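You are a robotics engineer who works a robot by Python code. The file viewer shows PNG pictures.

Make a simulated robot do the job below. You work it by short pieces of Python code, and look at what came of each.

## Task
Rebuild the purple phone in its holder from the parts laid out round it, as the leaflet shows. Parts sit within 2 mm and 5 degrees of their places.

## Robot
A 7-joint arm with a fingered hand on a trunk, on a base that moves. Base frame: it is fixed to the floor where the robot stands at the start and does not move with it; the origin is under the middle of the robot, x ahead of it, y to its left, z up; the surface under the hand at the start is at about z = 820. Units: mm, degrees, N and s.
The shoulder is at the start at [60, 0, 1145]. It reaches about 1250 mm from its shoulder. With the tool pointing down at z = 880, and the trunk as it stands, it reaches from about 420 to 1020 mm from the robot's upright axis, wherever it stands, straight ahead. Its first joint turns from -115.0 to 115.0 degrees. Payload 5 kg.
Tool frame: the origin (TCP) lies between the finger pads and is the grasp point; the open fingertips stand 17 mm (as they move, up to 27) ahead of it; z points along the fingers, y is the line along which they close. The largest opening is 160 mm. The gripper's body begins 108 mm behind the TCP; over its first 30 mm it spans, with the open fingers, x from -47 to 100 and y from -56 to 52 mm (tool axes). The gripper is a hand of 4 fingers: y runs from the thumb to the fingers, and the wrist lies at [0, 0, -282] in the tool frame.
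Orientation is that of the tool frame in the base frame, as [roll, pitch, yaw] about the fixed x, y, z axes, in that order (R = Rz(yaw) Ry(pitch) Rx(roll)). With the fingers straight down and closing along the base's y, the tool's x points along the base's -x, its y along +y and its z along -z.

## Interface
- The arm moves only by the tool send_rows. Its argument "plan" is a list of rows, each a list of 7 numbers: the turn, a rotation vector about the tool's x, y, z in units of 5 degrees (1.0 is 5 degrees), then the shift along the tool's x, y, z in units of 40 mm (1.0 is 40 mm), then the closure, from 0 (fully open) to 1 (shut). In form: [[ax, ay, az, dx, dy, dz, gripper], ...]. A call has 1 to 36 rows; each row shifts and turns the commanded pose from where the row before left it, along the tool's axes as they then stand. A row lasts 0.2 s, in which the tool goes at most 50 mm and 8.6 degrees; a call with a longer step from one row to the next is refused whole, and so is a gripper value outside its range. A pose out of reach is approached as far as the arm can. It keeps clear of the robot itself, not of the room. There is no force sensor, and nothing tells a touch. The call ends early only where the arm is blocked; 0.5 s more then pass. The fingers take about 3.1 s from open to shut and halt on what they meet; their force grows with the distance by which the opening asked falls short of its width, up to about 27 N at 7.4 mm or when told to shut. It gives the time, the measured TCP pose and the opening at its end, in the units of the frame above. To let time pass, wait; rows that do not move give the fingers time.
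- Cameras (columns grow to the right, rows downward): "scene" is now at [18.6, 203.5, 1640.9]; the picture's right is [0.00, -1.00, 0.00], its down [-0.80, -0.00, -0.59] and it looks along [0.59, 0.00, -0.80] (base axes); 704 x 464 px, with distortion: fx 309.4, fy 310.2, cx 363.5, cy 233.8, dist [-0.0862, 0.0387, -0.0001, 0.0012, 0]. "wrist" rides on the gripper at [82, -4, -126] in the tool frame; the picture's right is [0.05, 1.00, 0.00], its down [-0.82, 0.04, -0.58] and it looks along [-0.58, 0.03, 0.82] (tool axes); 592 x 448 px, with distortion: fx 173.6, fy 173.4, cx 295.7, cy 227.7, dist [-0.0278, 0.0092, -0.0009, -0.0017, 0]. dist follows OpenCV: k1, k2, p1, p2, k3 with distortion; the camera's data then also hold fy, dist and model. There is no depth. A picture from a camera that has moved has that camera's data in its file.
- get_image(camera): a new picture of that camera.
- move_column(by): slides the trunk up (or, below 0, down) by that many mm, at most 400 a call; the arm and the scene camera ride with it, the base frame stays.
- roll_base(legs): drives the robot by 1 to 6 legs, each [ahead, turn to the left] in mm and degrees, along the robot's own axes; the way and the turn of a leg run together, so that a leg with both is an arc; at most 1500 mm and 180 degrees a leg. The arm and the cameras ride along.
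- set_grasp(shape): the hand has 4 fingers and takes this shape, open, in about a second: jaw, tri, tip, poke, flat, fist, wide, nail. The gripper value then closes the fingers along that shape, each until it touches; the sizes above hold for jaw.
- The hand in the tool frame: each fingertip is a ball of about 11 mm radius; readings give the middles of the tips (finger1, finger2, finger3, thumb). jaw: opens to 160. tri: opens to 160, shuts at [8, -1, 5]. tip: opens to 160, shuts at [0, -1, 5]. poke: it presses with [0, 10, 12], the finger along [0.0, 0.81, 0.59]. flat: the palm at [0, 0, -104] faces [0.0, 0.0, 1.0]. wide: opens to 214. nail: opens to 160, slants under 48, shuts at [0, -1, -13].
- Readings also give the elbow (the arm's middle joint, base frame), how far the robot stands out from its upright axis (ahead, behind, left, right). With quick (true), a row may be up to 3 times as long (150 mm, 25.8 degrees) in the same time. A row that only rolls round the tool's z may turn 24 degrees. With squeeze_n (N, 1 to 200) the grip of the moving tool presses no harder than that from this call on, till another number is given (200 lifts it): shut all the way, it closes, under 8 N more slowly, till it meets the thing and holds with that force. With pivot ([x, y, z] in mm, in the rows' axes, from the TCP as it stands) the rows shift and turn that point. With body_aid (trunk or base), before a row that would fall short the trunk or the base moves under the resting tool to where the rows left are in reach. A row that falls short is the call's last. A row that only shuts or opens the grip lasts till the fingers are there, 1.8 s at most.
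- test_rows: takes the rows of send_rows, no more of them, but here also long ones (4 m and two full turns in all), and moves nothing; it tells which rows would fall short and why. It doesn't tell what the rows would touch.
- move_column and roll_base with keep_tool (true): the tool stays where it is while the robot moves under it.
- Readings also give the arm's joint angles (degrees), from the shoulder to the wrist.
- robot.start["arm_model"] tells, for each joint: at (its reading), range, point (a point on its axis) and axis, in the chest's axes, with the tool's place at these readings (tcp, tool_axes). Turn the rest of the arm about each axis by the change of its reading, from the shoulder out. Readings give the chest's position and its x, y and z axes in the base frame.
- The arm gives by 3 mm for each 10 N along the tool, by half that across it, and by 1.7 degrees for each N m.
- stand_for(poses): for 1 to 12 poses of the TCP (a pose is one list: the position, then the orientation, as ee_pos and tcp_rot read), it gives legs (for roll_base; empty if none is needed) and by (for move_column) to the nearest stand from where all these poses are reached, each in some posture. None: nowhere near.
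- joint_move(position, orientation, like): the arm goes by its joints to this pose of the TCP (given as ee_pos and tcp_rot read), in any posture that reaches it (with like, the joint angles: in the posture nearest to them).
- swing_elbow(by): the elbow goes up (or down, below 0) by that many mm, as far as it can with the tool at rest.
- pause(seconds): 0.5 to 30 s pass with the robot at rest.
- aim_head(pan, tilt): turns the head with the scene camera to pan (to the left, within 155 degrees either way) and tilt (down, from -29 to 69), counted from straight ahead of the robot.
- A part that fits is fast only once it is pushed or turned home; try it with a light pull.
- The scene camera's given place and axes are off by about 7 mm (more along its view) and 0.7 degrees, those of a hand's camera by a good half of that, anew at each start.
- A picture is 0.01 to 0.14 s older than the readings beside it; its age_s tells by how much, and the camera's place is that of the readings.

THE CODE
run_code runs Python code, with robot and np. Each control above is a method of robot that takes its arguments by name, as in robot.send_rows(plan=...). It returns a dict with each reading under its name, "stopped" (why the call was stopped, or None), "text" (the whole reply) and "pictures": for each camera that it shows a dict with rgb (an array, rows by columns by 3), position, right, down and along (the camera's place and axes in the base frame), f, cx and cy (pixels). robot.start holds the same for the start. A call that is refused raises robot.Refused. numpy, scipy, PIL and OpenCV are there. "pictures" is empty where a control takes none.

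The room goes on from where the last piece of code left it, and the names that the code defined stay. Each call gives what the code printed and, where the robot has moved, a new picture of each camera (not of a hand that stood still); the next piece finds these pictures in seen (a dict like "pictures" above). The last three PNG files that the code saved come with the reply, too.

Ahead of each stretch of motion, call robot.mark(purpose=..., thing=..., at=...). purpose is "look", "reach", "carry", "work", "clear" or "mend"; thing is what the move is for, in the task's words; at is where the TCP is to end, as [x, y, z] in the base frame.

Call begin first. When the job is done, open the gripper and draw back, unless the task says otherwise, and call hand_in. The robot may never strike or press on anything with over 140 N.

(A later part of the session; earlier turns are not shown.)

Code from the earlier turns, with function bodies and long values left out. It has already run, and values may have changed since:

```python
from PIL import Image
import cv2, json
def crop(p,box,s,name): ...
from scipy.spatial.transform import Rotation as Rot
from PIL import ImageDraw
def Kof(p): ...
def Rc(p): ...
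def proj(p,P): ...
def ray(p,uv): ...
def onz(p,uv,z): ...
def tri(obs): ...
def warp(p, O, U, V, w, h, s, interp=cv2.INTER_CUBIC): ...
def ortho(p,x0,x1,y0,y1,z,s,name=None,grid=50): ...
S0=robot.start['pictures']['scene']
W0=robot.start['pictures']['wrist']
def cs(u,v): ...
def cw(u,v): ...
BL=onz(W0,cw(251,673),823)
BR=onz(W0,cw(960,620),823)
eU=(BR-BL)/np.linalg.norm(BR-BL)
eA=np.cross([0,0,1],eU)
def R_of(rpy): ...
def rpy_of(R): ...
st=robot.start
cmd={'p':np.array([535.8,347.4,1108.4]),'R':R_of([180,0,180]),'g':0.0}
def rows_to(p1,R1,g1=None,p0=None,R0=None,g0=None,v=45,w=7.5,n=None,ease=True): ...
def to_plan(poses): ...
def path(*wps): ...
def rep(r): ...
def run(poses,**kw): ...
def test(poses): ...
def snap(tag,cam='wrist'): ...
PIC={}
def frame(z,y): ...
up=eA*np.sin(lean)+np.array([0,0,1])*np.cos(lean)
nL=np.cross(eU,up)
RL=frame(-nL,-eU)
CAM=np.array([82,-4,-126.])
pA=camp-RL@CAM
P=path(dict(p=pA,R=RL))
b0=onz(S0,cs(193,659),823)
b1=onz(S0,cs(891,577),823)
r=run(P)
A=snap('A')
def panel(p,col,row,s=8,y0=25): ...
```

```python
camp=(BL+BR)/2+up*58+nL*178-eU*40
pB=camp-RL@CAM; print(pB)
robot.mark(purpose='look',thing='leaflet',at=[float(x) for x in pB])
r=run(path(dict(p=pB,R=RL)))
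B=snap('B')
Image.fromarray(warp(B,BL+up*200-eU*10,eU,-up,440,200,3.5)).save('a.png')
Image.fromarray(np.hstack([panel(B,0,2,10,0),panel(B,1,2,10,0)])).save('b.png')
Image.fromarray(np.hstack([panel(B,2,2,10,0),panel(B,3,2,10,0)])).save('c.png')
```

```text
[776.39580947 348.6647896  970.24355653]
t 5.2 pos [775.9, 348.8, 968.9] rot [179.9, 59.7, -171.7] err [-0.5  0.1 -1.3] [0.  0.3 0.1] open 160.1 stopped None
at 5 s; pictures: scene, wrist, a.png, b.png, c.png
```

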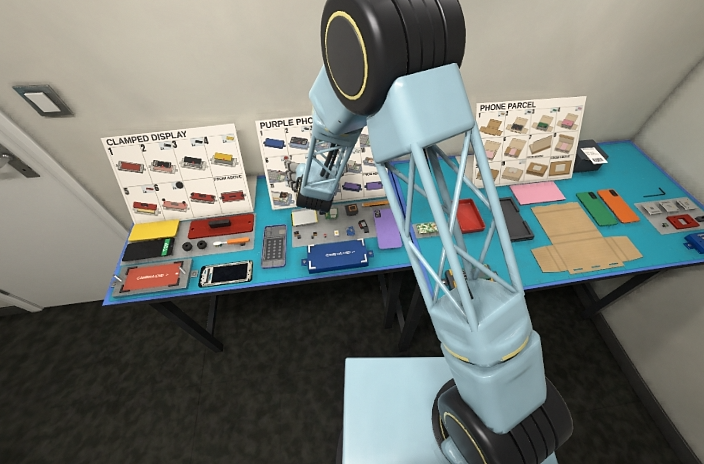

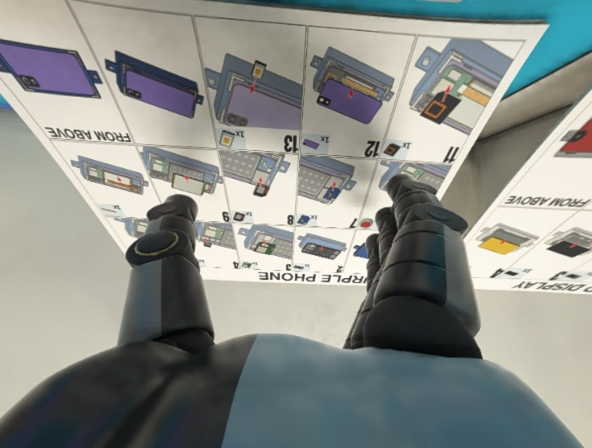

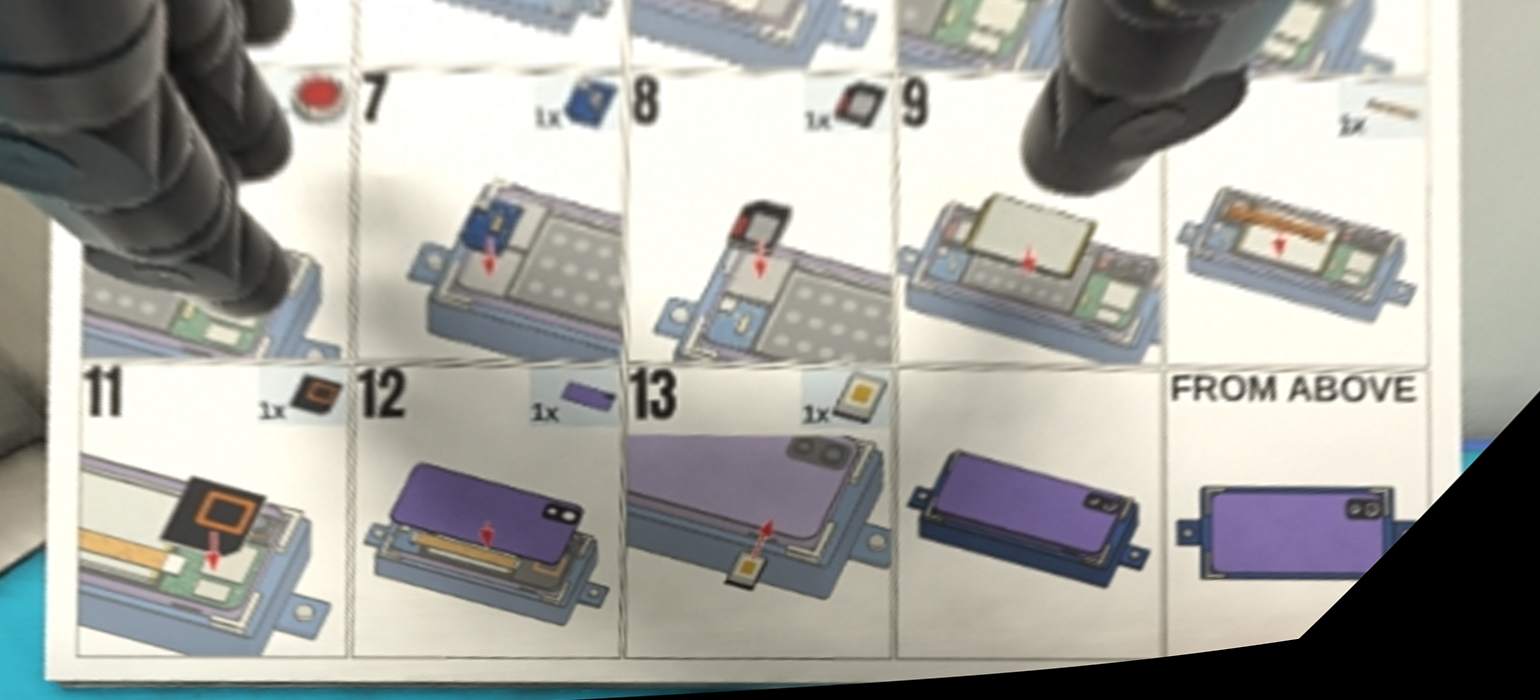

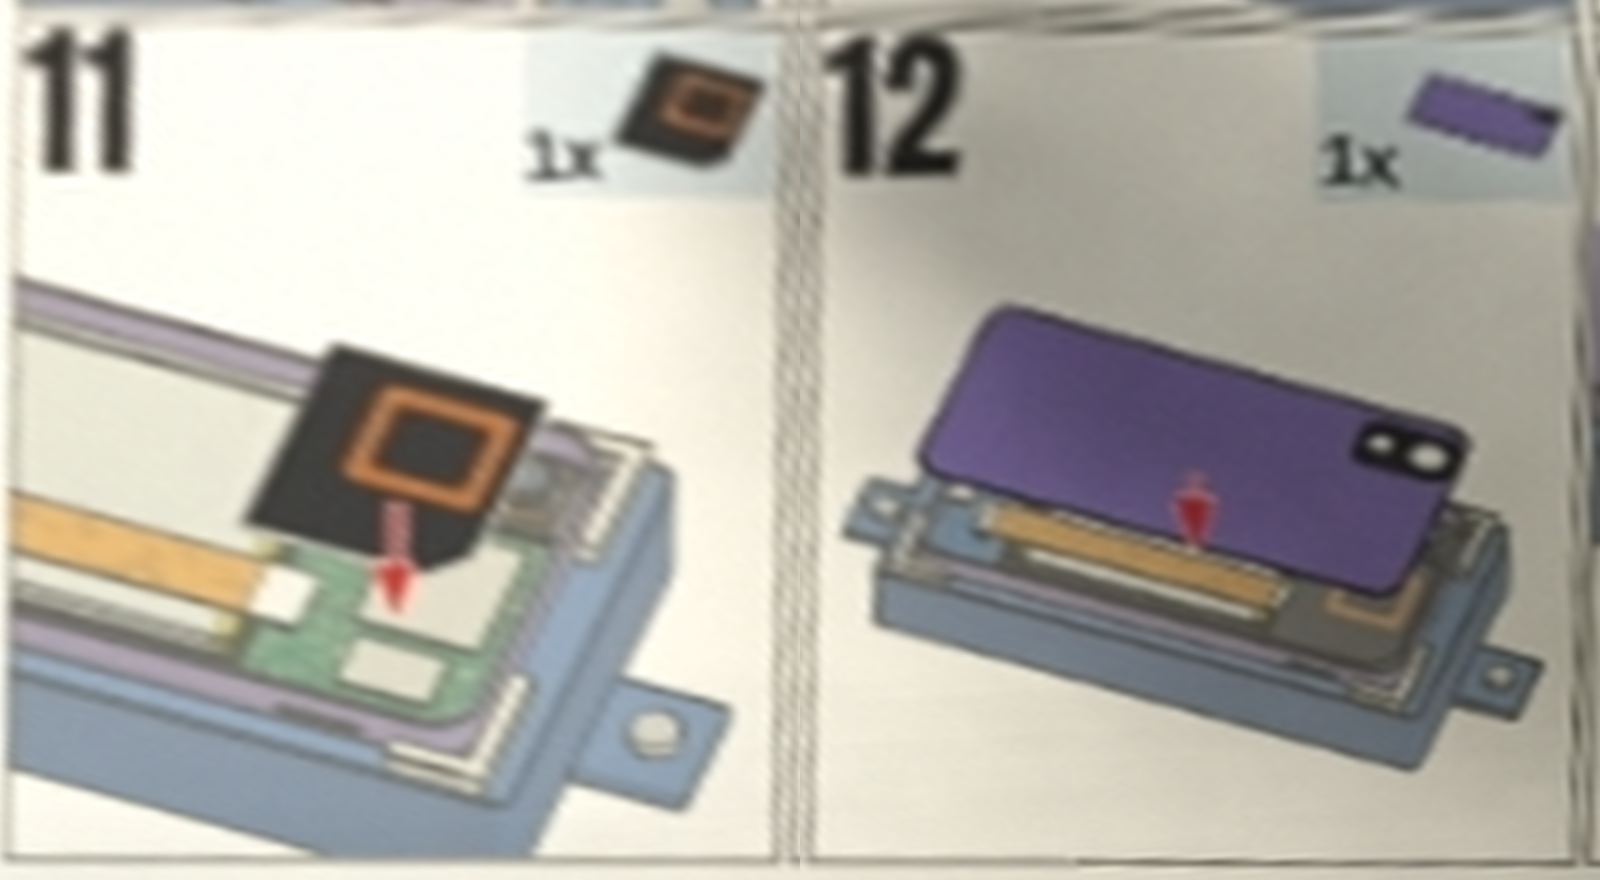

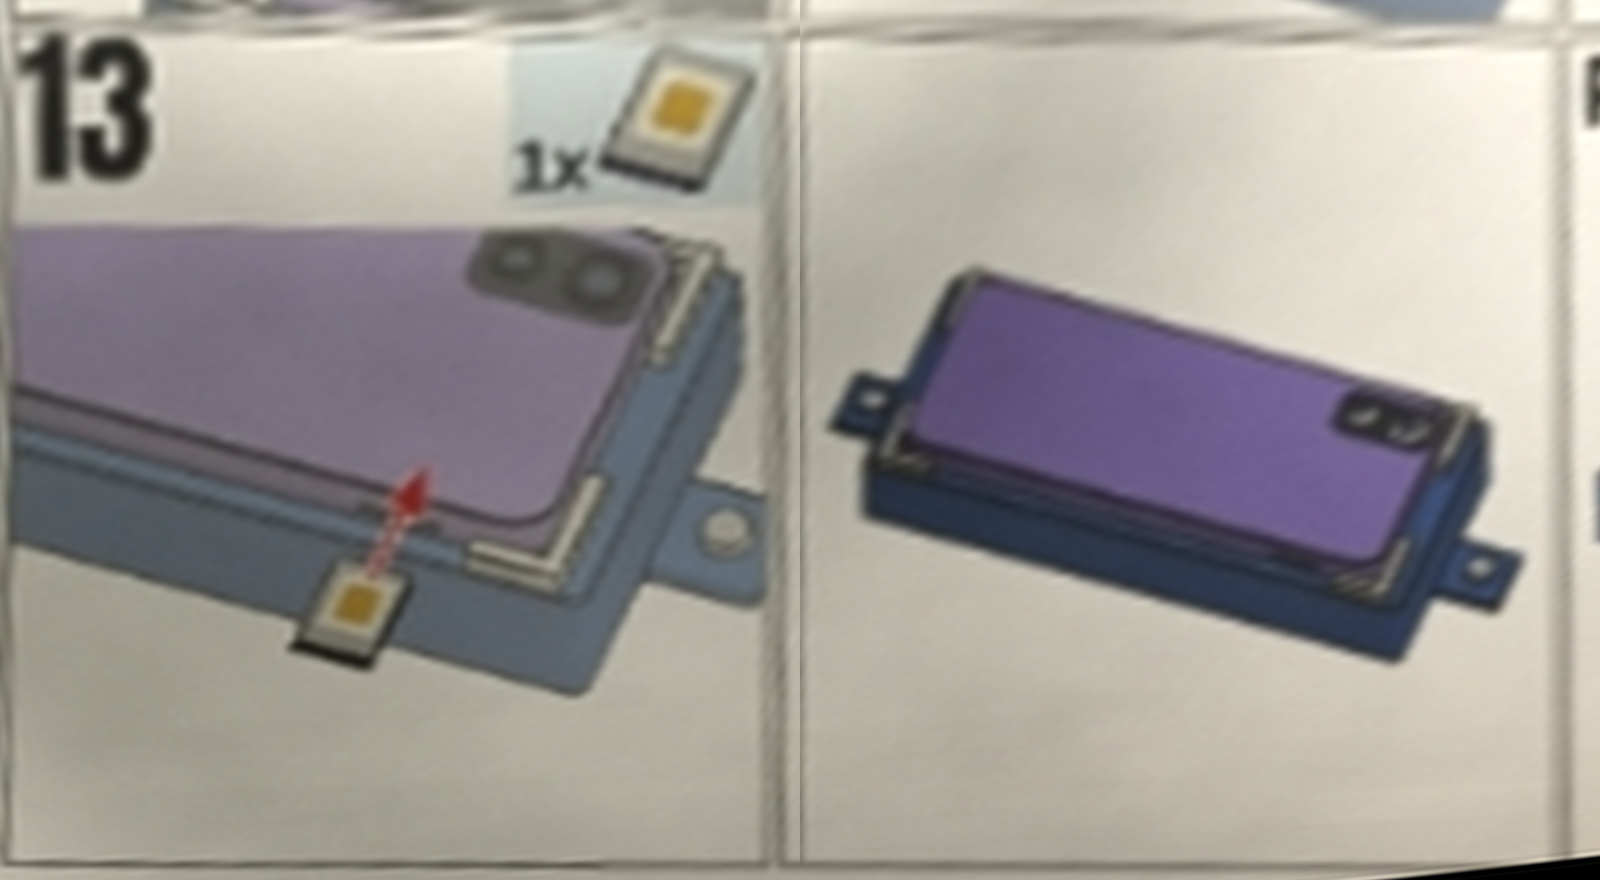

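```python
TY=8.0
def Rtool(yaw,pitch=0,roll=0):
    # yaw: 0 = camera on the robot's side, closing along base y; pitch>0 points the fingers away from the camera side
    return Rot.from_euler('z',yaw,degrees=True).as_matrix()@Rot.from_euler('y',-pitch,degrees=True).as_matrix()@Rot.from_euler('x',roll,degrees=True).as_matrix()@np.diag([-1.,1,-1])
for k in ('W0','A','B'):
    p=PIC[k]; Rt=R_of(p['tcp_rot']); print(k,Rt.T@(p['position']-p['ee_pos']),np.round(Rc(p)@Rt,4).tolist())
RC=Rtool(TY,38); pC=np.array([545,215,950])-RC@CAM; print(pC)
P=path(dict(p=pC,R=RC)); test(P)
robot.mark(purpose='look',thing='parts on the mat',at=[float(x) for x in pC])
r=run(P); C=snap('C')
Image.fromarray(C['rgb']).rotate(180).crop((0,180,592,448)).resize((1776,804),Image.LANCZOS).save('a.png')
```

```text
W0 [  78.78892367   -4.64230139 -125.94599852] [[0.0494, 0.9988, 0.0032], [-0.8163, 0.0422, -0.5761], [-0.5755, 0.0259, 0.8174]]
A [  81.11503724   -5.79041005 -124.74947649] [[0.0514, 0.9987, 0.0001], [-0.8147, 0.042, -0.5784], [-0.5776, 0.0297, 0.8158]]
B [  80.37134302   -7.09381556 -124.47009682] [[0.0513, 0.9987, -0.0002], [-0.8137, 0.0417, -0.5798], [-0.579, 0.0299, 0.8148]]
[685.24974976 238.75012719 901.19488602]
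every row is in reach
fingertips at the last pose, as now bent (base frame): [[653.0, 325.0, 878.0], [676.0, 328.0, 896.0], [700.0, 331.0, 915.0], [700.0, 148.0, 898.0]]
t 6.7 pos [684.9, 238.8, 901.3] rot [179.8, 38.2, -171.7] err [-0.3  0.   0.1] [ 0.2 -0.2  0.4] open 160.1 stopped None
at 7 s; pictures: scene, wrist, a.png
```

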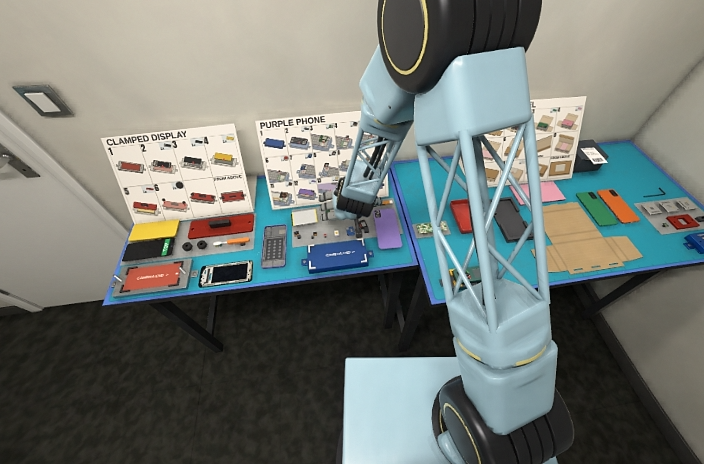

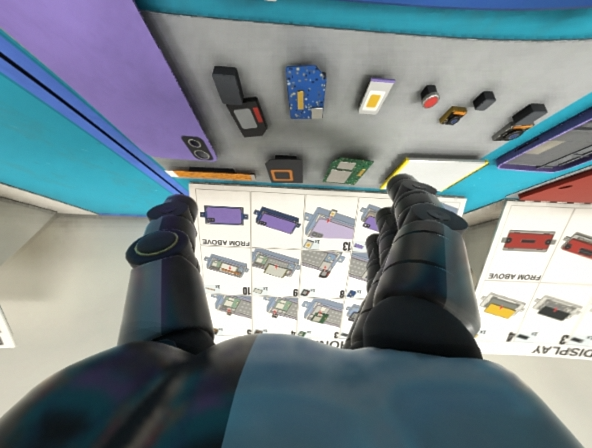

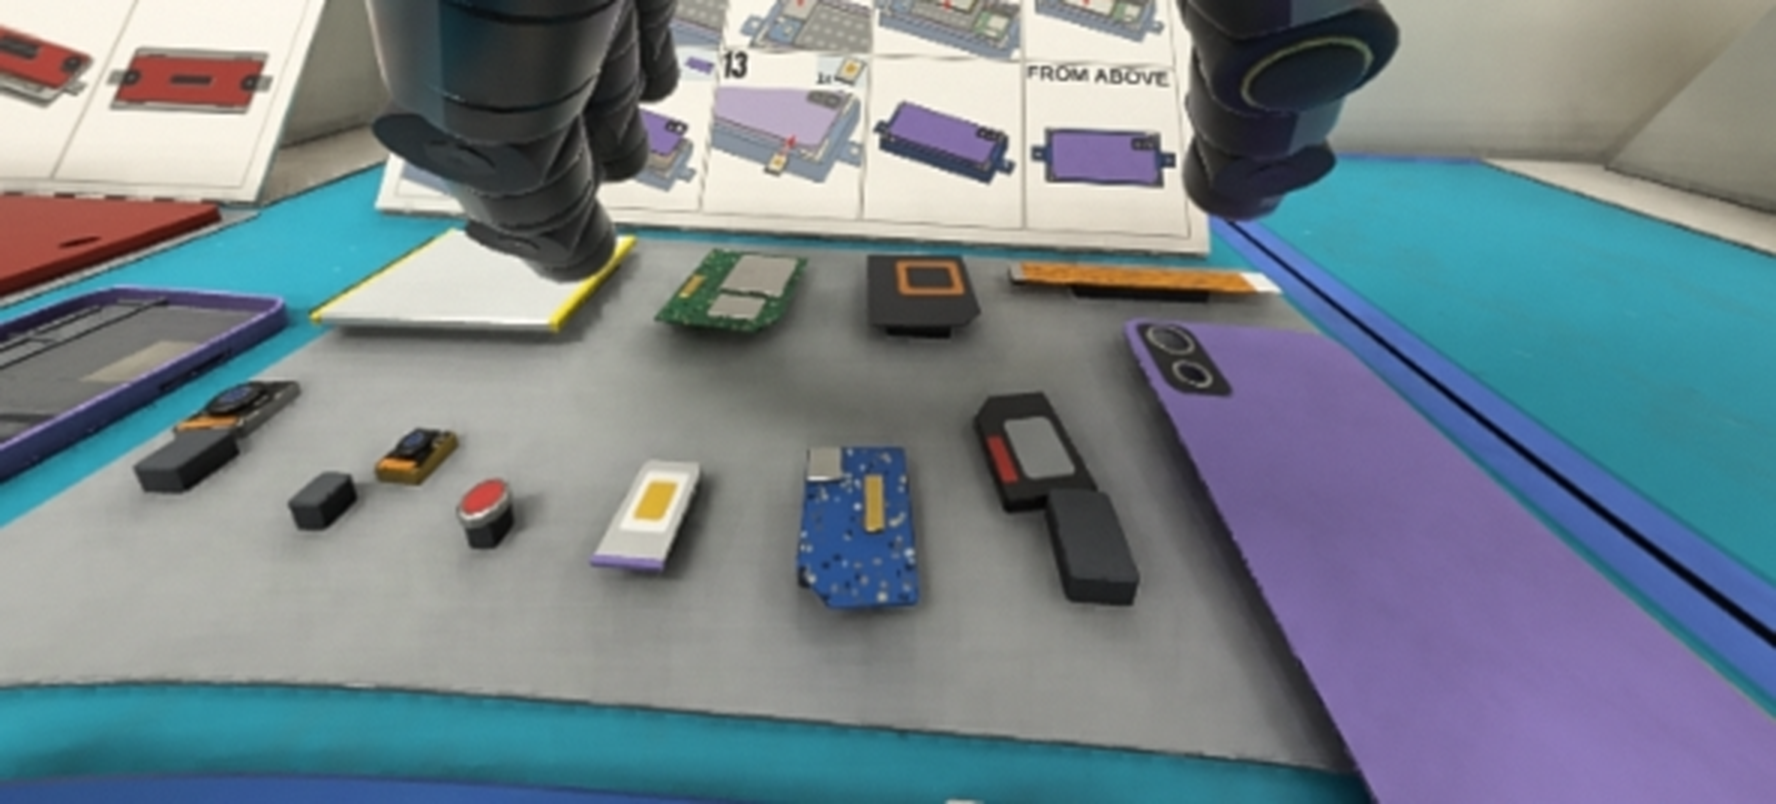

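```python
RD=Rtool(TY,18); pD=np.array([540,360,978])-RD@CAM; print(pD)
robot.mark(purpose='look',thing='parts on the mat',at=[float(x) for x in pD])
r=run(path(dict(p=pD,R=RD))); D=snap('D')
Image.fromarray(D['rgb']).rotate(180).crop((0,180,592,448)).resize((1776,804),Image.LANCZOS).save('a.png')
for k in PIC:
    if k=='SA': continue
    p=PIC[k]; Rt=R_of(p['tcp_rot']); pc,Rcm=p['cmd']
    print(k,np.round(Rt.T@(p['position']-p['ee_pos']),1),np.round(Rcm.T@(p['position']-pc),1),np.round(Rot.from_matrix(Rc(p)@Rt).as_euler('xyz',degrees=True),2),np.round(Rot.from_matrix(Rc(p)@Rcm).as_euler('xyz',degrees=True),2))
```

```text
[655.22819881 380.23357753 883.50627249]
t 8.8 pos [654.2, 381.5, 882.6] rot [-179.7, 17.9, -172.2] err [-1.   1.3 -0.9] [-0.3  0.1 -0.3] open 160.1 stopped None
W0 [  78.8   -4.6 -125.9] [  80.3   -4.7 -125.5] [  1.81  35.14 -86.54] [  1.99  35.23 -86.41]
A [  81.1   -5.8 -124.7] [  81.6   -6.1 -124.5] [  2.08  35.28 -86.39] [  2.21  34.98 -86.38]
B [  80.4   -7.1 -124.5] [  81.1   -7.2 -124.6] [  2.1   35.38 -86.39] [  2.23  35.08 -86.39]
C [  80.5   -5.3 -124.2] [  81.1   -6.4 -124.1] [  1.92  35.29 -86.49] [  2.48  35.48 -86.19]
D [  80.4   -5.8 -125.2] [  81.2   -3.3 -124.8] [  2.23  35.23 -86.24] [  1.74  35.14 -86.48]
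at 9 s; pictures: scene, wrist, a.png
```

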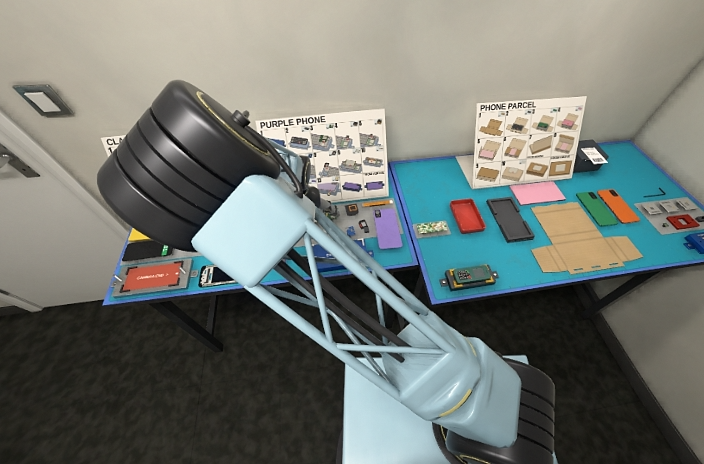

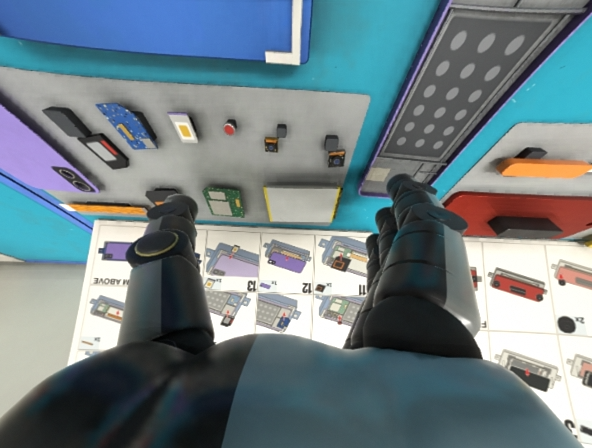

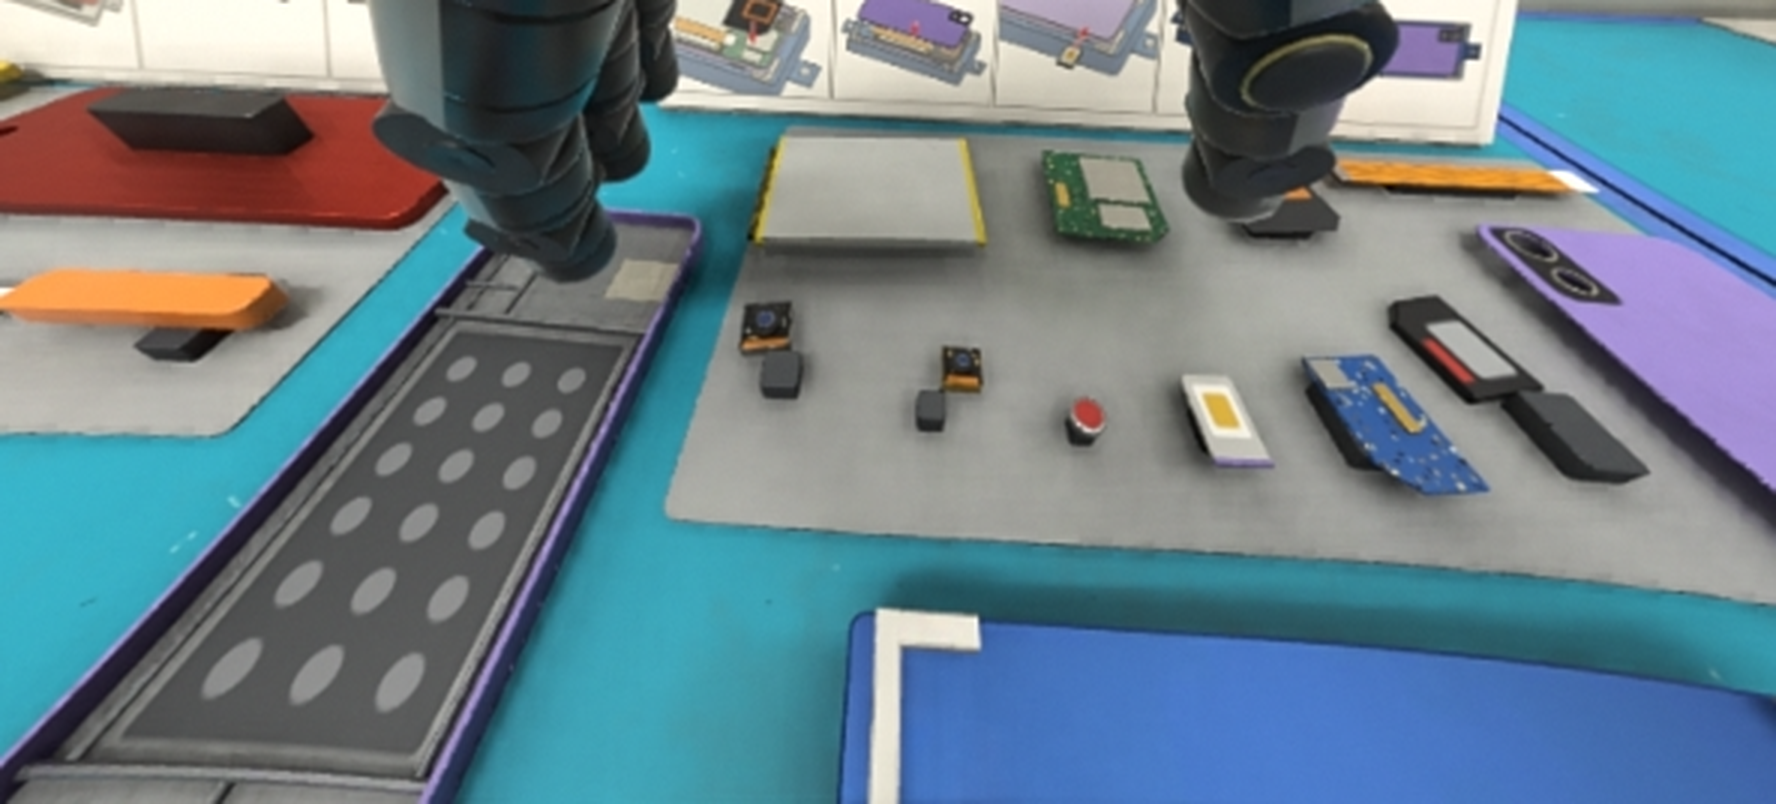

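```python
from scipy.optimize import least_squares
def handmask(p):
    m=np.full(p['rgb'].shape[:2],255,np.uint8)
    if 'mask' in p: return p['mask']
    cv2.fillPoly(m,[np.array([(0,400),(60,355),(112,338),(120,240),(148,190),(202,188),(218,330),(340,328),(362,230),(384,170),(440,175),(472,215),(488,350),(592,410),(592,448),(0,448)])],0)
    return m
def gray(im): return cv2.cvtColor(im,cv2.COLOR_RGB2GRAY).astype(np.float32)
def patch(p,X,U,V,half,s):
    n=int(half*s); a=(np.arange(-n,n+1))/s; A_,B_=np.meshgrid(a,a)
    uv=proj(p,X+A_[...,None]*U+B_[...,None]*V).astype(np.float32)
    ok=cv2.remap(handmask(p),uv[...,0],uv[...,1],cv2.INTER_NEAREST,borderValue=0)>0
    return cv2.remap(p['rgb'],uv[...,0],uv[...,1],cv2.INTER_CUBIC).astype(np.float32),ok
def res_at(p,X,U,V):
    u=proj(p,np.array([X,X+U,X+V])); J=np.c_[u[1]-u[0],u[2]-u[0]]; return np.linalg.svd(J)[1][-1]
def match(pr,pv,X,U,V,half=9,srch=9,s=2.5,X2=None):
    X2=X if X2 is None else X2
    t,ok=patch(pr,X,U,V,half,s)
    if not ok.all(): return None
    im,ok2=patch(pv,X2,U,V,half+srch,s)
    r1,r2=res_at(pr,X,U,V),res_at(pv,X2,U,V)
    sg=0.55*s*np.sqrt(max(1/r2**2-1/r1**2,0))
    if sg>0.3: t=cv2.GaussianBlur(t,(0,0),sg)
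    c=cv2.matchTemplate(im,t,cv2.TM_CCOEFF_NORMED); i,j=np.unravel_index(np.argmax(c),c.shape)
    if not(0<i<c.shape[0]-1 and 0<j<c.shape[1]-1): return None
    if not ok2[i:i+t.shape[0],j:j+t.shape[1]].all(): return None
    f=lambda a,b,d:(a-d)/(2*(a-2*b+d)+1e-12)
    di=f(c[i-1,j],c[i,j],c[i+1,j]); dj=f(c[i,j-1],c[i,j],c[i,j+1]); m=(c.shape[0]-1)/2
    return proj(pv,X2+U*(j+dj-m)/s+V*(i+di-m)/s),c[i,j]
def tracks_on(views,O,U,V,w,h,half=9,srch=9,md=12,thr=0.85,ql=0.03):
    O,U,V=[np.asarray(a,float) for a in (O,U,V)]; pts=[]; T=[]
    for k in views:
        p=views[k]; g=gray(warp(p,O,U,V,w,h,1.5)); mk=warp(dict(p,rgb=handmask(p)),O,U,V,w,h,1.5,cv2.INTER_NEAREST); mk=cv2.erode(mk,np.ones((25,25),np.uint8))
        cs_=cv2.goodFeaturesToTrack(g,300,ql,md*1.5,mask=mk,blockSize=9)
        if cs_ is None: continue
        for c in cs_.reshape(-1,2):
            X=O+U*(c[0]+.5)/1.5+V*(c[1]+.5)/1.5
            if any(np.linalg.norm(X-q)<md*.8 for q in pts): continue
            vis=[kk for kk in views if patch(views[kk],X,U,V,half,0.5)[1].all()]
            if len(vis)<2: continue
            ref=max(vis,key=lambda kk:res_at(views[kk],X,U,V)); ob={ref:proj(views[ref],X)}
            for kk in vis:
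                if kk==ref: continue
                m=match(views[ref],views[kk],X,U,V,half,srch)
                if m is not None and m[1]>thr: ob[kk]=m[0]
            if len(ob)>=2: pts.append(X); T.append((X,ob))
    return T
V_={k:PIC[k] for k in ('W0','A','B','C','D')}
TL=tracks_on(V_,BL+up*300,eU,-up,420,296,half=11,srch=12); print(len(TL),np.bincount([len(o) for _,o in TL]))
TT=tracks_on(V_,[770,540,825],[0,-1,0],[-1,0,0],470,290,half=9,srch=12,thr=0.8); print(len(TT),np.bincount([len(o) for _,o in TT]))
def fixcam(p,d,mode='cam'):
    # d: rotvec(deg, camera axes), shift (camera axes)
    if mode=='cam': R=Rc(p).T; t=np.array(p['position'],float)
    else:
        Rt=R_of(p['tcp_rot']) if mode=='ee' else p['cmd'][1]; t0=np.array(p['ee_pos']) if mode=='ee' else p['cmd'][0]
        R=Rt@RCT; t=t0+Rt@CAM
    t=t+R@d[3:6]; R=R@Rot.from_rotvec(np.radians(d[:3])).as_matrix()
    return dict(p,position=t,right=R[:,0],down=R[:,1],along=R[:,2])
RCT=Rot.from_euler('xyz',[2.03,35.26,-86.41],degrees=True).as_matrix().T
def triang_all(views,T):
    n=len(T); A_=np.zeros((n,3,3)); b=np.zeros((n,3)); idx={}
    for k,p in views.items():
        ii=[i for i,(_,o) in enumerate(T) if k in o]
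        if not ii: continue
        uv=np.array([T[i][1][k] for i in ii]); d=ray(p,uv); X0=np.array([T[i][0] for i in ii])
        w=1/np.sum((X0-p['position'])**2,1); M=(np.eye(3)-d[:,:,None]*d[:,None,:])*w[:,None,None]
        A_[ii]+=M; b[ii]+=M@p['position']; idx[k]=(ii,uv)
    X=np.linalg.solve(A_,b[...,None])[...,0]
    return X,{k:proj(views[k],X[ii])-uv for k,(ii,uv) in idx.items()}
def BA(T,keys,mode,free=0,d0=np.zeros(6)):
    def mk(x): return {k:fixcam(PIC[k],x[:6]+(x[6+6*i:12+6*i] if free else 0),mode) for i,k in enumerate(keys)}
    def f(x):
        X,e=triang_all(mk(x),T); r=[v.ravel() for v in e.values()]+[x[:3]/0.5*.3,x[3:6]/4*.3]
        if free: r.append((x[6:].reshape(-1,6)/np.array([.1,.1,.1,.5,.5,.5])/free*.3).ravel())
        return np.concatenate(r)
    x=np.r_[d0,np.zeros(6*len(keys) if free else 0)]
    s=least_squares(f,x,loss='soft_l1',f_scale=0.3); X,e=triang_all(mk(s.x),T)
    print(mode,free,'cost',round(s.cost,2),np.round(s.x[:6],2),{k:round(float(np.median(np.linalg.norm(v,axis=1))),2) for k,v in e.items()})
    if free: print(np.round(s.x[6:].reshape(-1,6),2))
    return s.x,X,mk(s.x)
for mode in ('cam','ee','cmd'): x,X,VV=BA(TL+TT,list(V_),mode)
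x,X,VV=BA(TL+TT,list(V_),'cam',1)
```

```text
219 [  0   0  60 111  46   2]
96 [ 0  0 53 43]
cam 0 cost 85.64 [-0.33  0.16 -0.34  7.41  3.23 -0.75] {'W0': 0.24, 'A': 0.31, 'B': 0.32, 'C': 0.13, 'D': 0.41}
ee 0 cost 71.97 [-0.26  0.05 -0.51 19.54  2.24  1.11] {'W0': 0.16, 'A': 0.16, 'B': 0.21, 'C': 0.26, 'D': 0.14}
cmd 0 cost 79.87 [-1.01  0.25 -0.47 -1.39  0.74  1.01] {'W0': 0.22, 'A': 0.11, 'B': 0.22, 'C': 0.19, 'D': 0.28}
cam 1 cost 57.24 [ 0.    0.07 -0.39 30.78  0.17  0.22] {'W0': 0.12, 'A': 0.07, 'B': 0.06, 'C': 0.07, 'D': 0.1}
[[-0.05  0.05 -0.04 -0.08 -0.26 -0.15]
 [ 0.    0.01 -0.01 -0.2  -0.32  0.46]
 [ 0.01 -0.   -0.03  0.89  0.03 -1.76]
 [ 0.02  0.05  0.04 -0.27  0.09 -0.15]
 [ 0.01 -0.2   0.03  0.14  0.62  0.86]]
at 9 s; pictures: none, as the robot has not moved
```

```python
import scipy.sparse as sp, scipy.sparse.linalg as spl
CAM0=np.array([80.2,-5.7,-124.9])
def tool_prior(p):
    Rt=R_of(p['tcp_rot']); t=np.array(p['ee_pos'],float)
    R2=Rc(p).T@RCT.T; t2=np.array(p['position'])-R2@CAM0
    R=Rot.from_matrix([Rt,R2]).mean().as_matrix(); return (t+t2)/2,R
HE={'t':CAM.copy(),'R':RCT.copy()}   # camera in tool
def setpose(p,t,R): return dict(p,position=np.array(t),right=R[:,0],down=R[:,1],along=R[:,2])
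def prior_cam(p,he=None):
    he=he or HE; t,R=tool_prior(p); return setpose(p,t+R@he['t'],R@he['R'])
def nudge(p,d):
    return setpose(p,p['position']+d[3:],Rot.from_rotvec(np.radians(d[:3])).as_matrix()@Rc(p).T)
CV={}  # calibrated views
def fullBA(T,keys,iters=12,spx=0.2,sp_t=0.5,sp_r=0.08,he_t=3.,verbose=True):
    he=dict(HE); cams={k:CV.get(k) or prior_cam(PIC[k]) for k in keys}
    T=[(X,{k:v for k,v in o.items() if k in keys}) for X,o in T]; T=[t for t in T if len(t[1])>=2]
    X,_=triang_all(cams,T); X0=np.array([t[0] for t in T]); bad=np.linalg.norm(X-X0,axis=1)>40; X[bad]=X0[bad]
    nk=len(keys); N=6+6*nk+3*len(T)
    def prres(k,c,he):
        q=prior_cam(PIC[k],he); dr=np.degrees(Rot.from_matrix(Rc(c).T@Rc(q)).as_rotvec())
        return np.r_[dr/sp_r,(c['position']-q['position'])/sp_t]
    def henudge(he,d): return {'t':he['t']+d[3:],'R':Rot.from_rotvec(np.radians(d[:3])).as_matrix()@he['R']}
    for it in range(iters):
        I,J,Vv,r=[],[],[],[]; n=0; med={}
        for a,k in enumerate(keys):
            ii=np.array([i for i,(_,o) in enumerate(T) if k in o],int); c=cams[k]
            if len(ii):
                uv=np.array([T[i][1][k] for i in ii]); u0=proj(c,X[ii]); e=(u0-uv)/spx
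                en=np.linalg.norm(e,axis=1); med[k]=round(float(np.median(en)*spx),2); w=1/np.sqrt(1+(en/1.5)**2)
                rows=n+np.arange(2*len(ii)); w2=np.repeat(w,2)
                for j in range(6):
                    d=np.zeros(6); d[j]=1e-3; I.append(rows); J.append(np.full(len(rows),6+6*a+j)); Vv.append((proj(nudge(c,d),X[ii])-u0).ravel()/1e-3/spx*w2)
                for j in range(3):
                    d=np.zeros(3); d[j]=1e-3; I.append(rows); J.append(np.repeat(6+6*nk+3*ii+j,2)); Vv.append((proj(c,X[ii]+d)-u0).ravel()/1e-3/spx*w2)
                r.append(e.ravel()*w2); n+=len(rows)
            e=prres(k,c,he); rows=n+np.arange(6)
            for j in range(6):
                d=np.zeros(6); d[j]=1e-3
                I+= [rows,rows]; J+=[np.full(6,6+6*a+j),np.full(6,j)]; Vv+=[(prres(k,nudge(c,d),he)-e)/1e-3,(prres(k,c,henudge(he,d))-e)/1e-3]
            r.append(e); n+=6
        e=np.r_[np.degrees(Rot.from_matrix(he['R']@RCT.T).as_rotvec())/0.4,(he['t']-CAM)/he_t]
        I.append(n+np.arange(6)); J.append(np.arange(6)); Vv.append(1/np.array([.4]*3+[he_t]*3)); r.append(e); n+=6
        I.append(n+np.arange(3*len(T))); J.append(6+6*nk+np.arange(3*len(T))); Vv.append(np.full(3*len(T),1/100.)); r.append((X-X0).ravel()/100); n+=3*len(T)
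        Jm=sp.csr_matrix((np.concatenate(Vv),(np.concatenate(I),np.concatenate(J))),shape=(n,N)); r=np.concatenate(r)
        H=(Jm.T@Jm).tocsc(); dx=-spl.spsolve(H,Jm.T@r)
        he=henudge(he,dx[:6]); cams={k:nudge(cams[k],dx[6+6*a:12+6*a]) for a,k in enumerate(keys)}; X=X+dx[6+6*nk:].reshape(-1,3)
    if verbose:
        E=np.zeros((N,6)); E[:6]=np.eye(6); sd=np.sqrt(np.diag(spl.splu(H).solve(E)[:6]))
        print('he',np.round(he['t'],2),np.round(np.degrees(Rot.from_matrix(he['R']@RCT.T).as_rotvec()),2),'sd',np.round(sd,2)); print(med)
        for k in keys: print(k,np.round(prres(k,cams[k],he)*np.array([sp_r]*3+[sp_t]*3),2))
    return he,cams,[(X[i],T[i][1]) for i in range(len(T))]
he,cams,TR=fullBA(TL+TT,list(V_)); HE.update(he); CV.update(cams)
im=ortho(CV['W0'],450,800,50,550,825,3); d=ImageDraw.Draw(im)
for X,o in TR[len(TL):]:
    u=((550-X[1])*3,(800-X[0])*3); d.ellipse([u[0]-2,u[1]-2,u[0]+2,u[1]+2],fill='red'); d.text((u[0]+3,u[1]),'%.1f'%X[2],fill='yellow' if len(o)>2 else 'red')
im.save('a.png')
```

```text
he [  79.44   -3.43 -126.84] [ 0.12 -0.52 -0.34] sd [0.08 0.16 0.09 0.87 2.57 0.89]
{'W0': 0.12, 'A': 0.04, 'B': 0.04, 'C': 0.06, 'D': 0.06}
W0 [ 0.03 -0.04  0.03  0.18  0.26 -0.09]
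A [ 0.01 -0.02  0.02  0.49 -0.26  0.1 ]
B [-0.02 -0.04 -0.01 -0.6   0.15  0.23]
C [ 0.03  0.07 -0.02  0.07  0.05 -0.39]
D [-0.05  0.01 -0.01 -0.18 -0.22  0.14]
at 9 s; pictures: a.png
```

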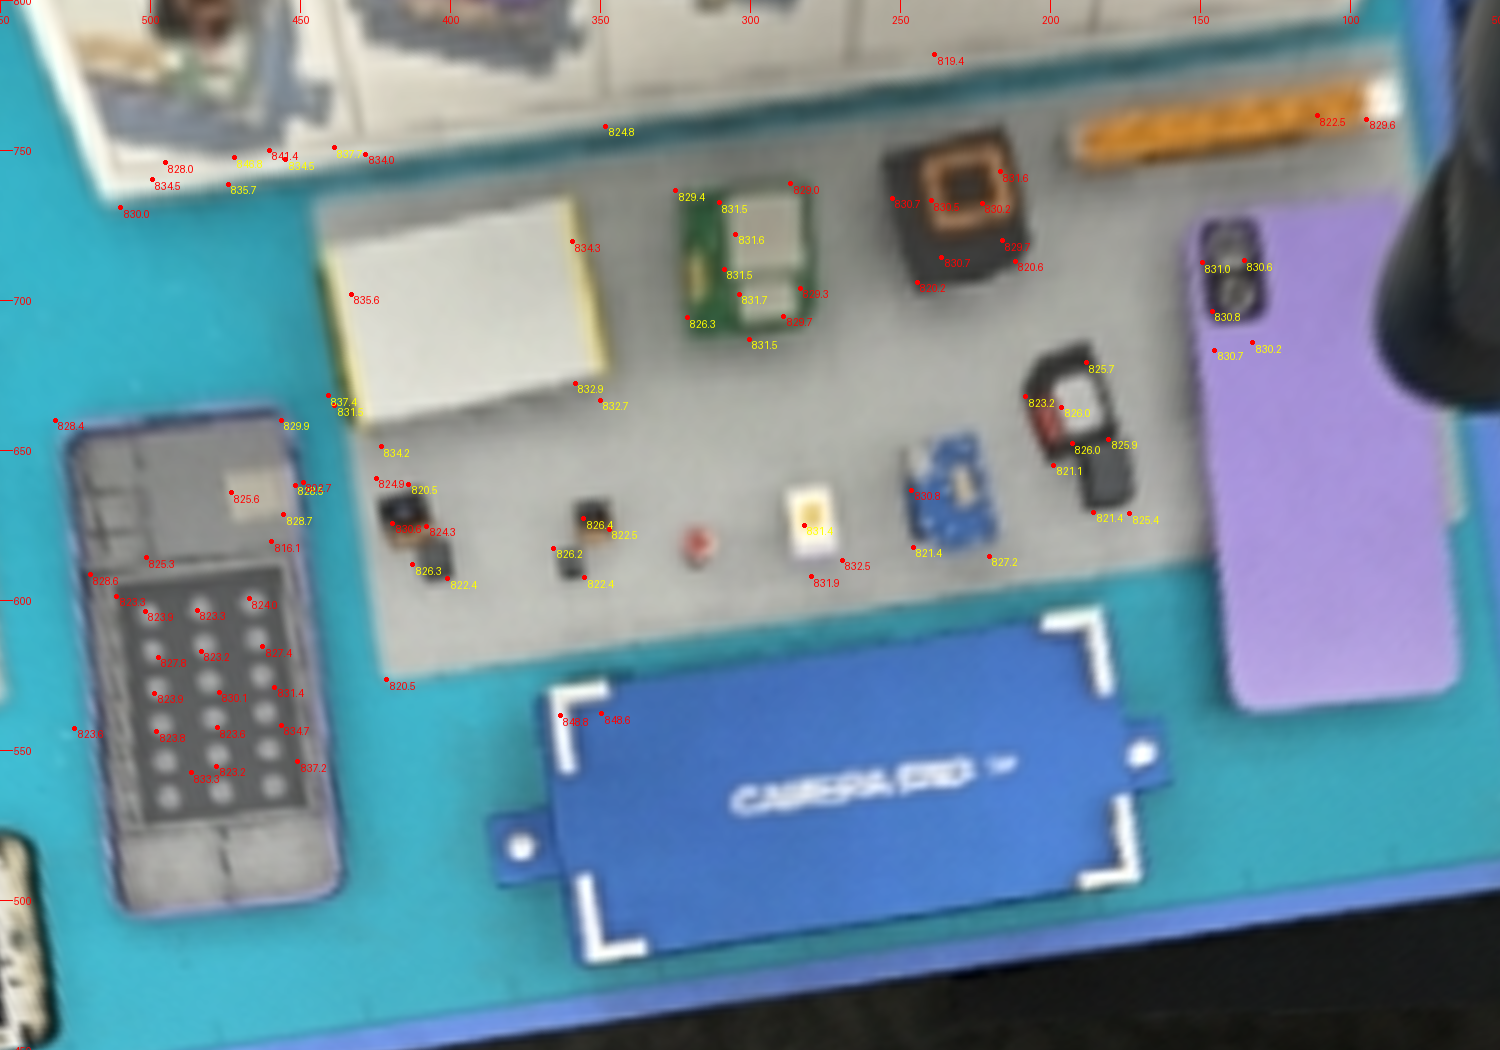

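```python
pE=np.array([579,478,885.]); RE=Rtool(6.3)
robot.mark(purpose='reach',thing='phone frame',at=[579,478,848])
r=run(path(dict(p=pE,R=RE,g=0.42,n=7))); print(r['text'])
E=snap('E')
Image.fromarray(E['rgb']).rotate(180).crop((0,180,592,448)).resize((1776,804),Image.LANCZOS).save('a.png')
```

```text
t 10.8 pos [580.7, 477.7, 883.7] rot [-179.9, 0.1, -173.8] err [ 1.7 -0.3 -1.3] [-0.1 -0.1 -0.1] open 99.0 stopped None
t: 10.8
ee_pos: [580.7, 477.7, 883.7]
tcp_rot: [-179.9, 0.1, -173.8]
opening: 99.0
shape: jaw
fingertips: [[30.6, 58.2, 6.6], [0.6, 57.7, 5.9], [-29.5, 58.4, 6.0], [1.2, -62.1, 5.0]]
joint angles: [-74.2, 52.8, -46.8, 96.2, -133.3, -52.5, 92.4]
elbow: [204.5, 389.1, 1420.3]
joints allow a turn about the tool's z of: [90.0, -280.0]
trunk travel left (down, up): [-500.0, 490.0]
robot x, y, heading: [-4.6, -0.4, -0.1]
stands out: [637.0, 310.0, 572.0, 350.0]
chest position: [0.2, 0.6, 1145.5]
chest axes: [[1.0, 0.0, -0.0002], [0.0, 1.0, -0.0004], [0.0002, 0.0004, 1.0]]
head pan, tilt: [0.0, 53.5]
at 11 s; pictures: scene, wrist, a.png
```

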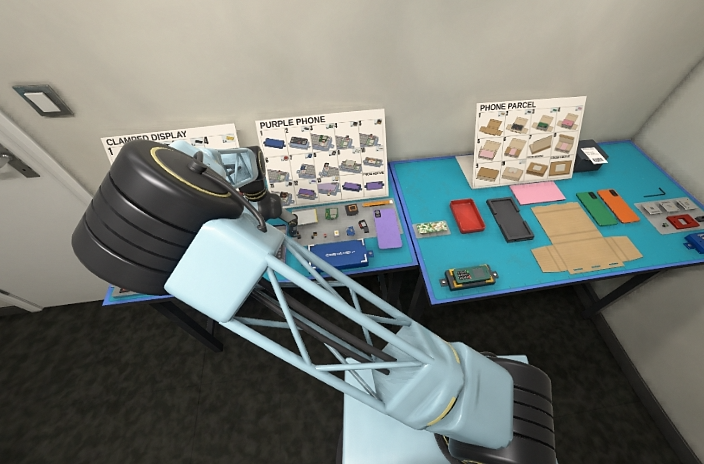

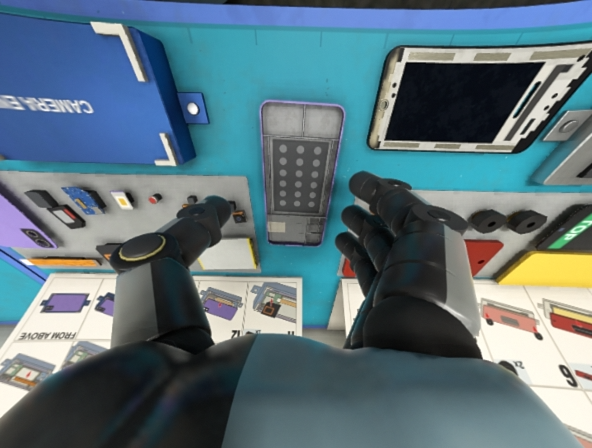

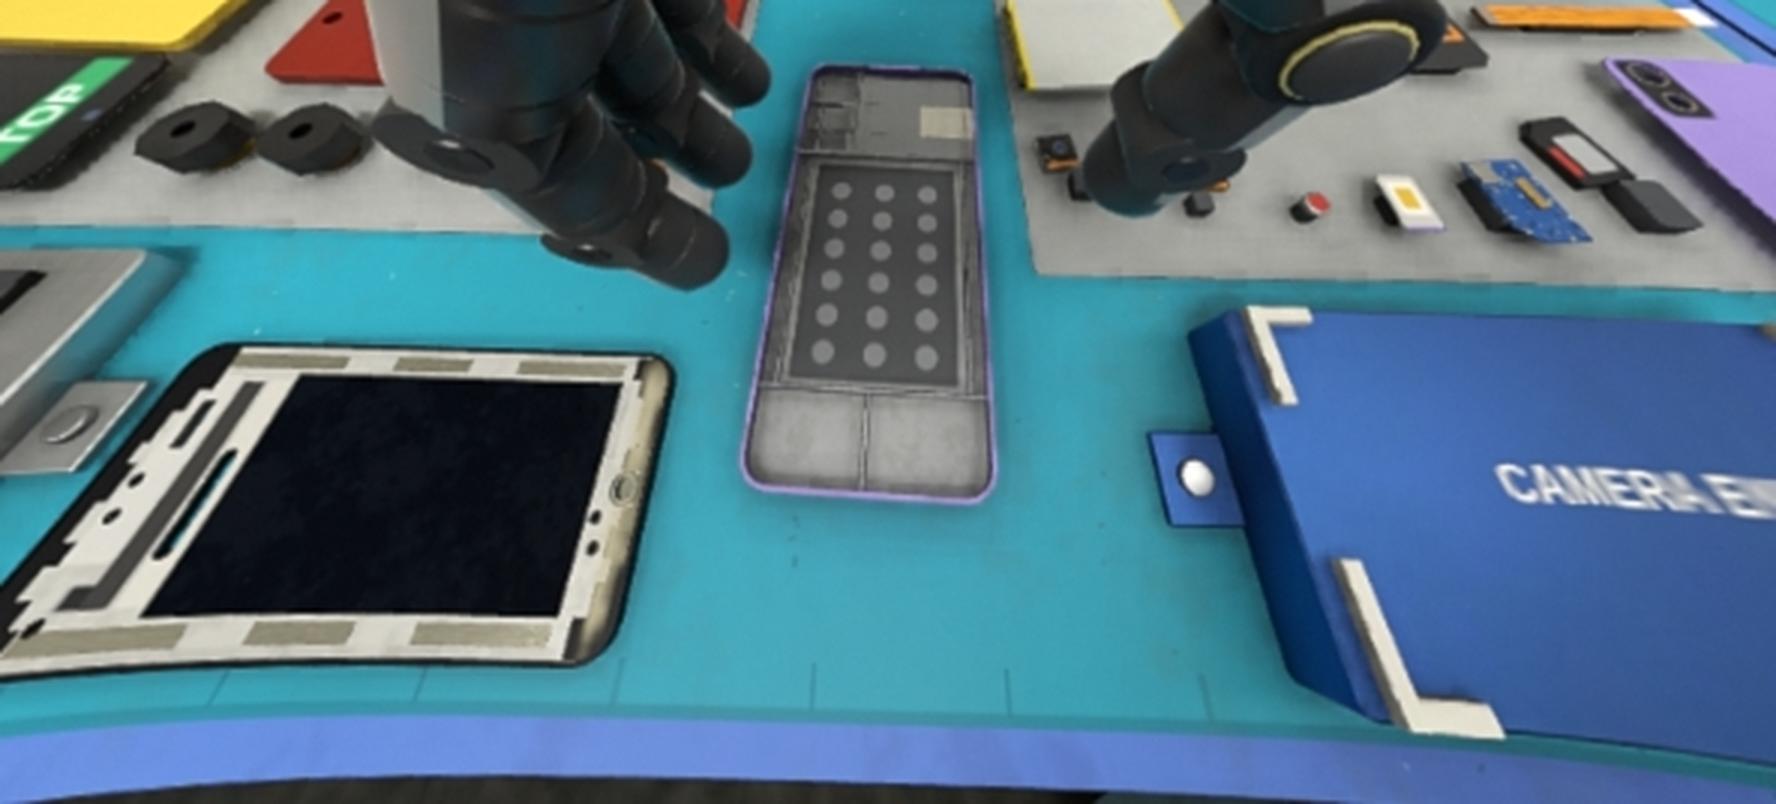

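```python
_base=handmask({'rgb':np.zeros((448,592,3),np.uint8)})
def toolcam(p=None):
    return setpose(W0,HE['t'],HE['R'])
def mkmask(p,extra=()):
    m=_base.copy(); tc=toolcam()
    for i,ft in enumerate(p['fingertips']):
        ft=np.array(ft); kn=np.array([ft[0],(-82 if i==3 else 82),-45.])
        for a in np.linspace(0,1,12):
            q=ft+(kn-ft)*a; u=proj(tc,q); rr=(17+8*a)*175/((q-tc['position'])@tc['along'])
            cv2.circle(m,(int(u[0]),int(u[1])),int(rr),0,-1)
    for poly in extra:
        cv2.fillPoly(m,[cv2.convexHull(proj(tc,np.array(poly,float)).astype(np.int32))],0)
    p['mask']=m; return m
mkmask(E); CV['E']=prior_cam(E)
def extend(T,k,planes,half=9,srch=4,thr=0.85):
    n=0
    for (X,o),(U,V) in zip(T,planes):
        if k in o: continue
        if not patch(CV[k],X,U,V,half,0.5)[1].all(): continue
        ref=max(o,key=lambda kk:res_at(CV[kk],X,U,V))
        Xr=CV[ref]['position']+ray(CV[ref],o[ref])[0]*np.linalg.norm(X-CV[ref]['position'])
        m=match(CV[ref],CV[k],Xr,U,V,half,srch)
        if m is not None and m[1]>thr: o[k]=m[0]; n+=1
    return n
HZ=(np.array([0,-1.,0]),np.array([-1.,0,0]))
TL=TR[:len(TL)]
print(extend(TL,'E',[(eU,-up)]*len(TL),half=11))
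VV={k:CV[k] for k in ('W0','C','D','E')}
def goodT(T,views,zlo,zhi,emax=0.5):
    X,e=triang_all(views,T); out=[]
    for i,(X0,o) in enumerate(T):
        if zlo<X[i][2]<zhi and max(np.linalg.norm(proj(views[k],X[i])-o[k]) for k in o)<emax: out.append((X[i],o))
    return out
T1=tracks_on(VV,[700,700,823],[0,-1,0],[-1,0,0],400,260,half=7,srch=4,md=9,ql=0.01); T1=goodT(T1,VV,818,827,0.8)
T2=tracks_on(VV,[770,460,830.5],[0,-1,0],[-1,0,0],400,170,half=7,srch=4,md=9,ql=0.01); T2=goodT(T2,VV,828,834,0.8)
T3=tracks_on(VV,[610,400,846],[0,-1,0],[-1,0,0],250,150,half=8,srch=4,md=9,ql=0.01); T3=goodT(T3,VV,840,852,0.8)
print(len(T1),len(T2),len(T3))
he,cams,TR=fullBA(TL+T1+T2+T3,['W0','A','B','C','D','E']); HE.update(he); CV.update(cams)
TL=TR[:len(TL)]; TH=TR[len(TL):]
im=ortho(CV['E'],450,800,150,650,825,3); d=ImageDraw.Draw(im)
for X,o in TH:
    u=((650-X[1])*3,(800-X[0])*3); d.ellipse([u[0]-2,u[1]-2,u[0]+2,u[1]+2],fill='red'); d.text((u[0]+3,u[1]),'%.1f'%X[2],fill='yellow' if len(o)>2 else 'red')
im.save('a.png')
```

```text
39
38 48 5
he [  79.03   -2.67 -125.95] [ 0.15 -0.65 -0.34] sd [0.07 0.15 0.08 0.68 2.56 0.72]
{'W0': 0.12, 'A': 0.04, 'B': 0.05, 'C': 0.06, 'D': 0.06, 'E': 0.06}
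W0 [ 0.03 -0.04  0.    0.43  0.26 -0.34]
A [-0.01 -0.01  0.02  0.26 -0.42 -0.02]
B [-0.02 -0.02  0.   -0.53 -0.11  0.21]
C [ 0.02  0.06 -0.05  0.29  0.11 -0.34]
D [-0.03 -0.02 -0.01  0.32 -0.6   0.3 ]
E [-0.01  0.    0.02 -0.77  0.74  0.18]
at 11 s; pictures: a.png
```

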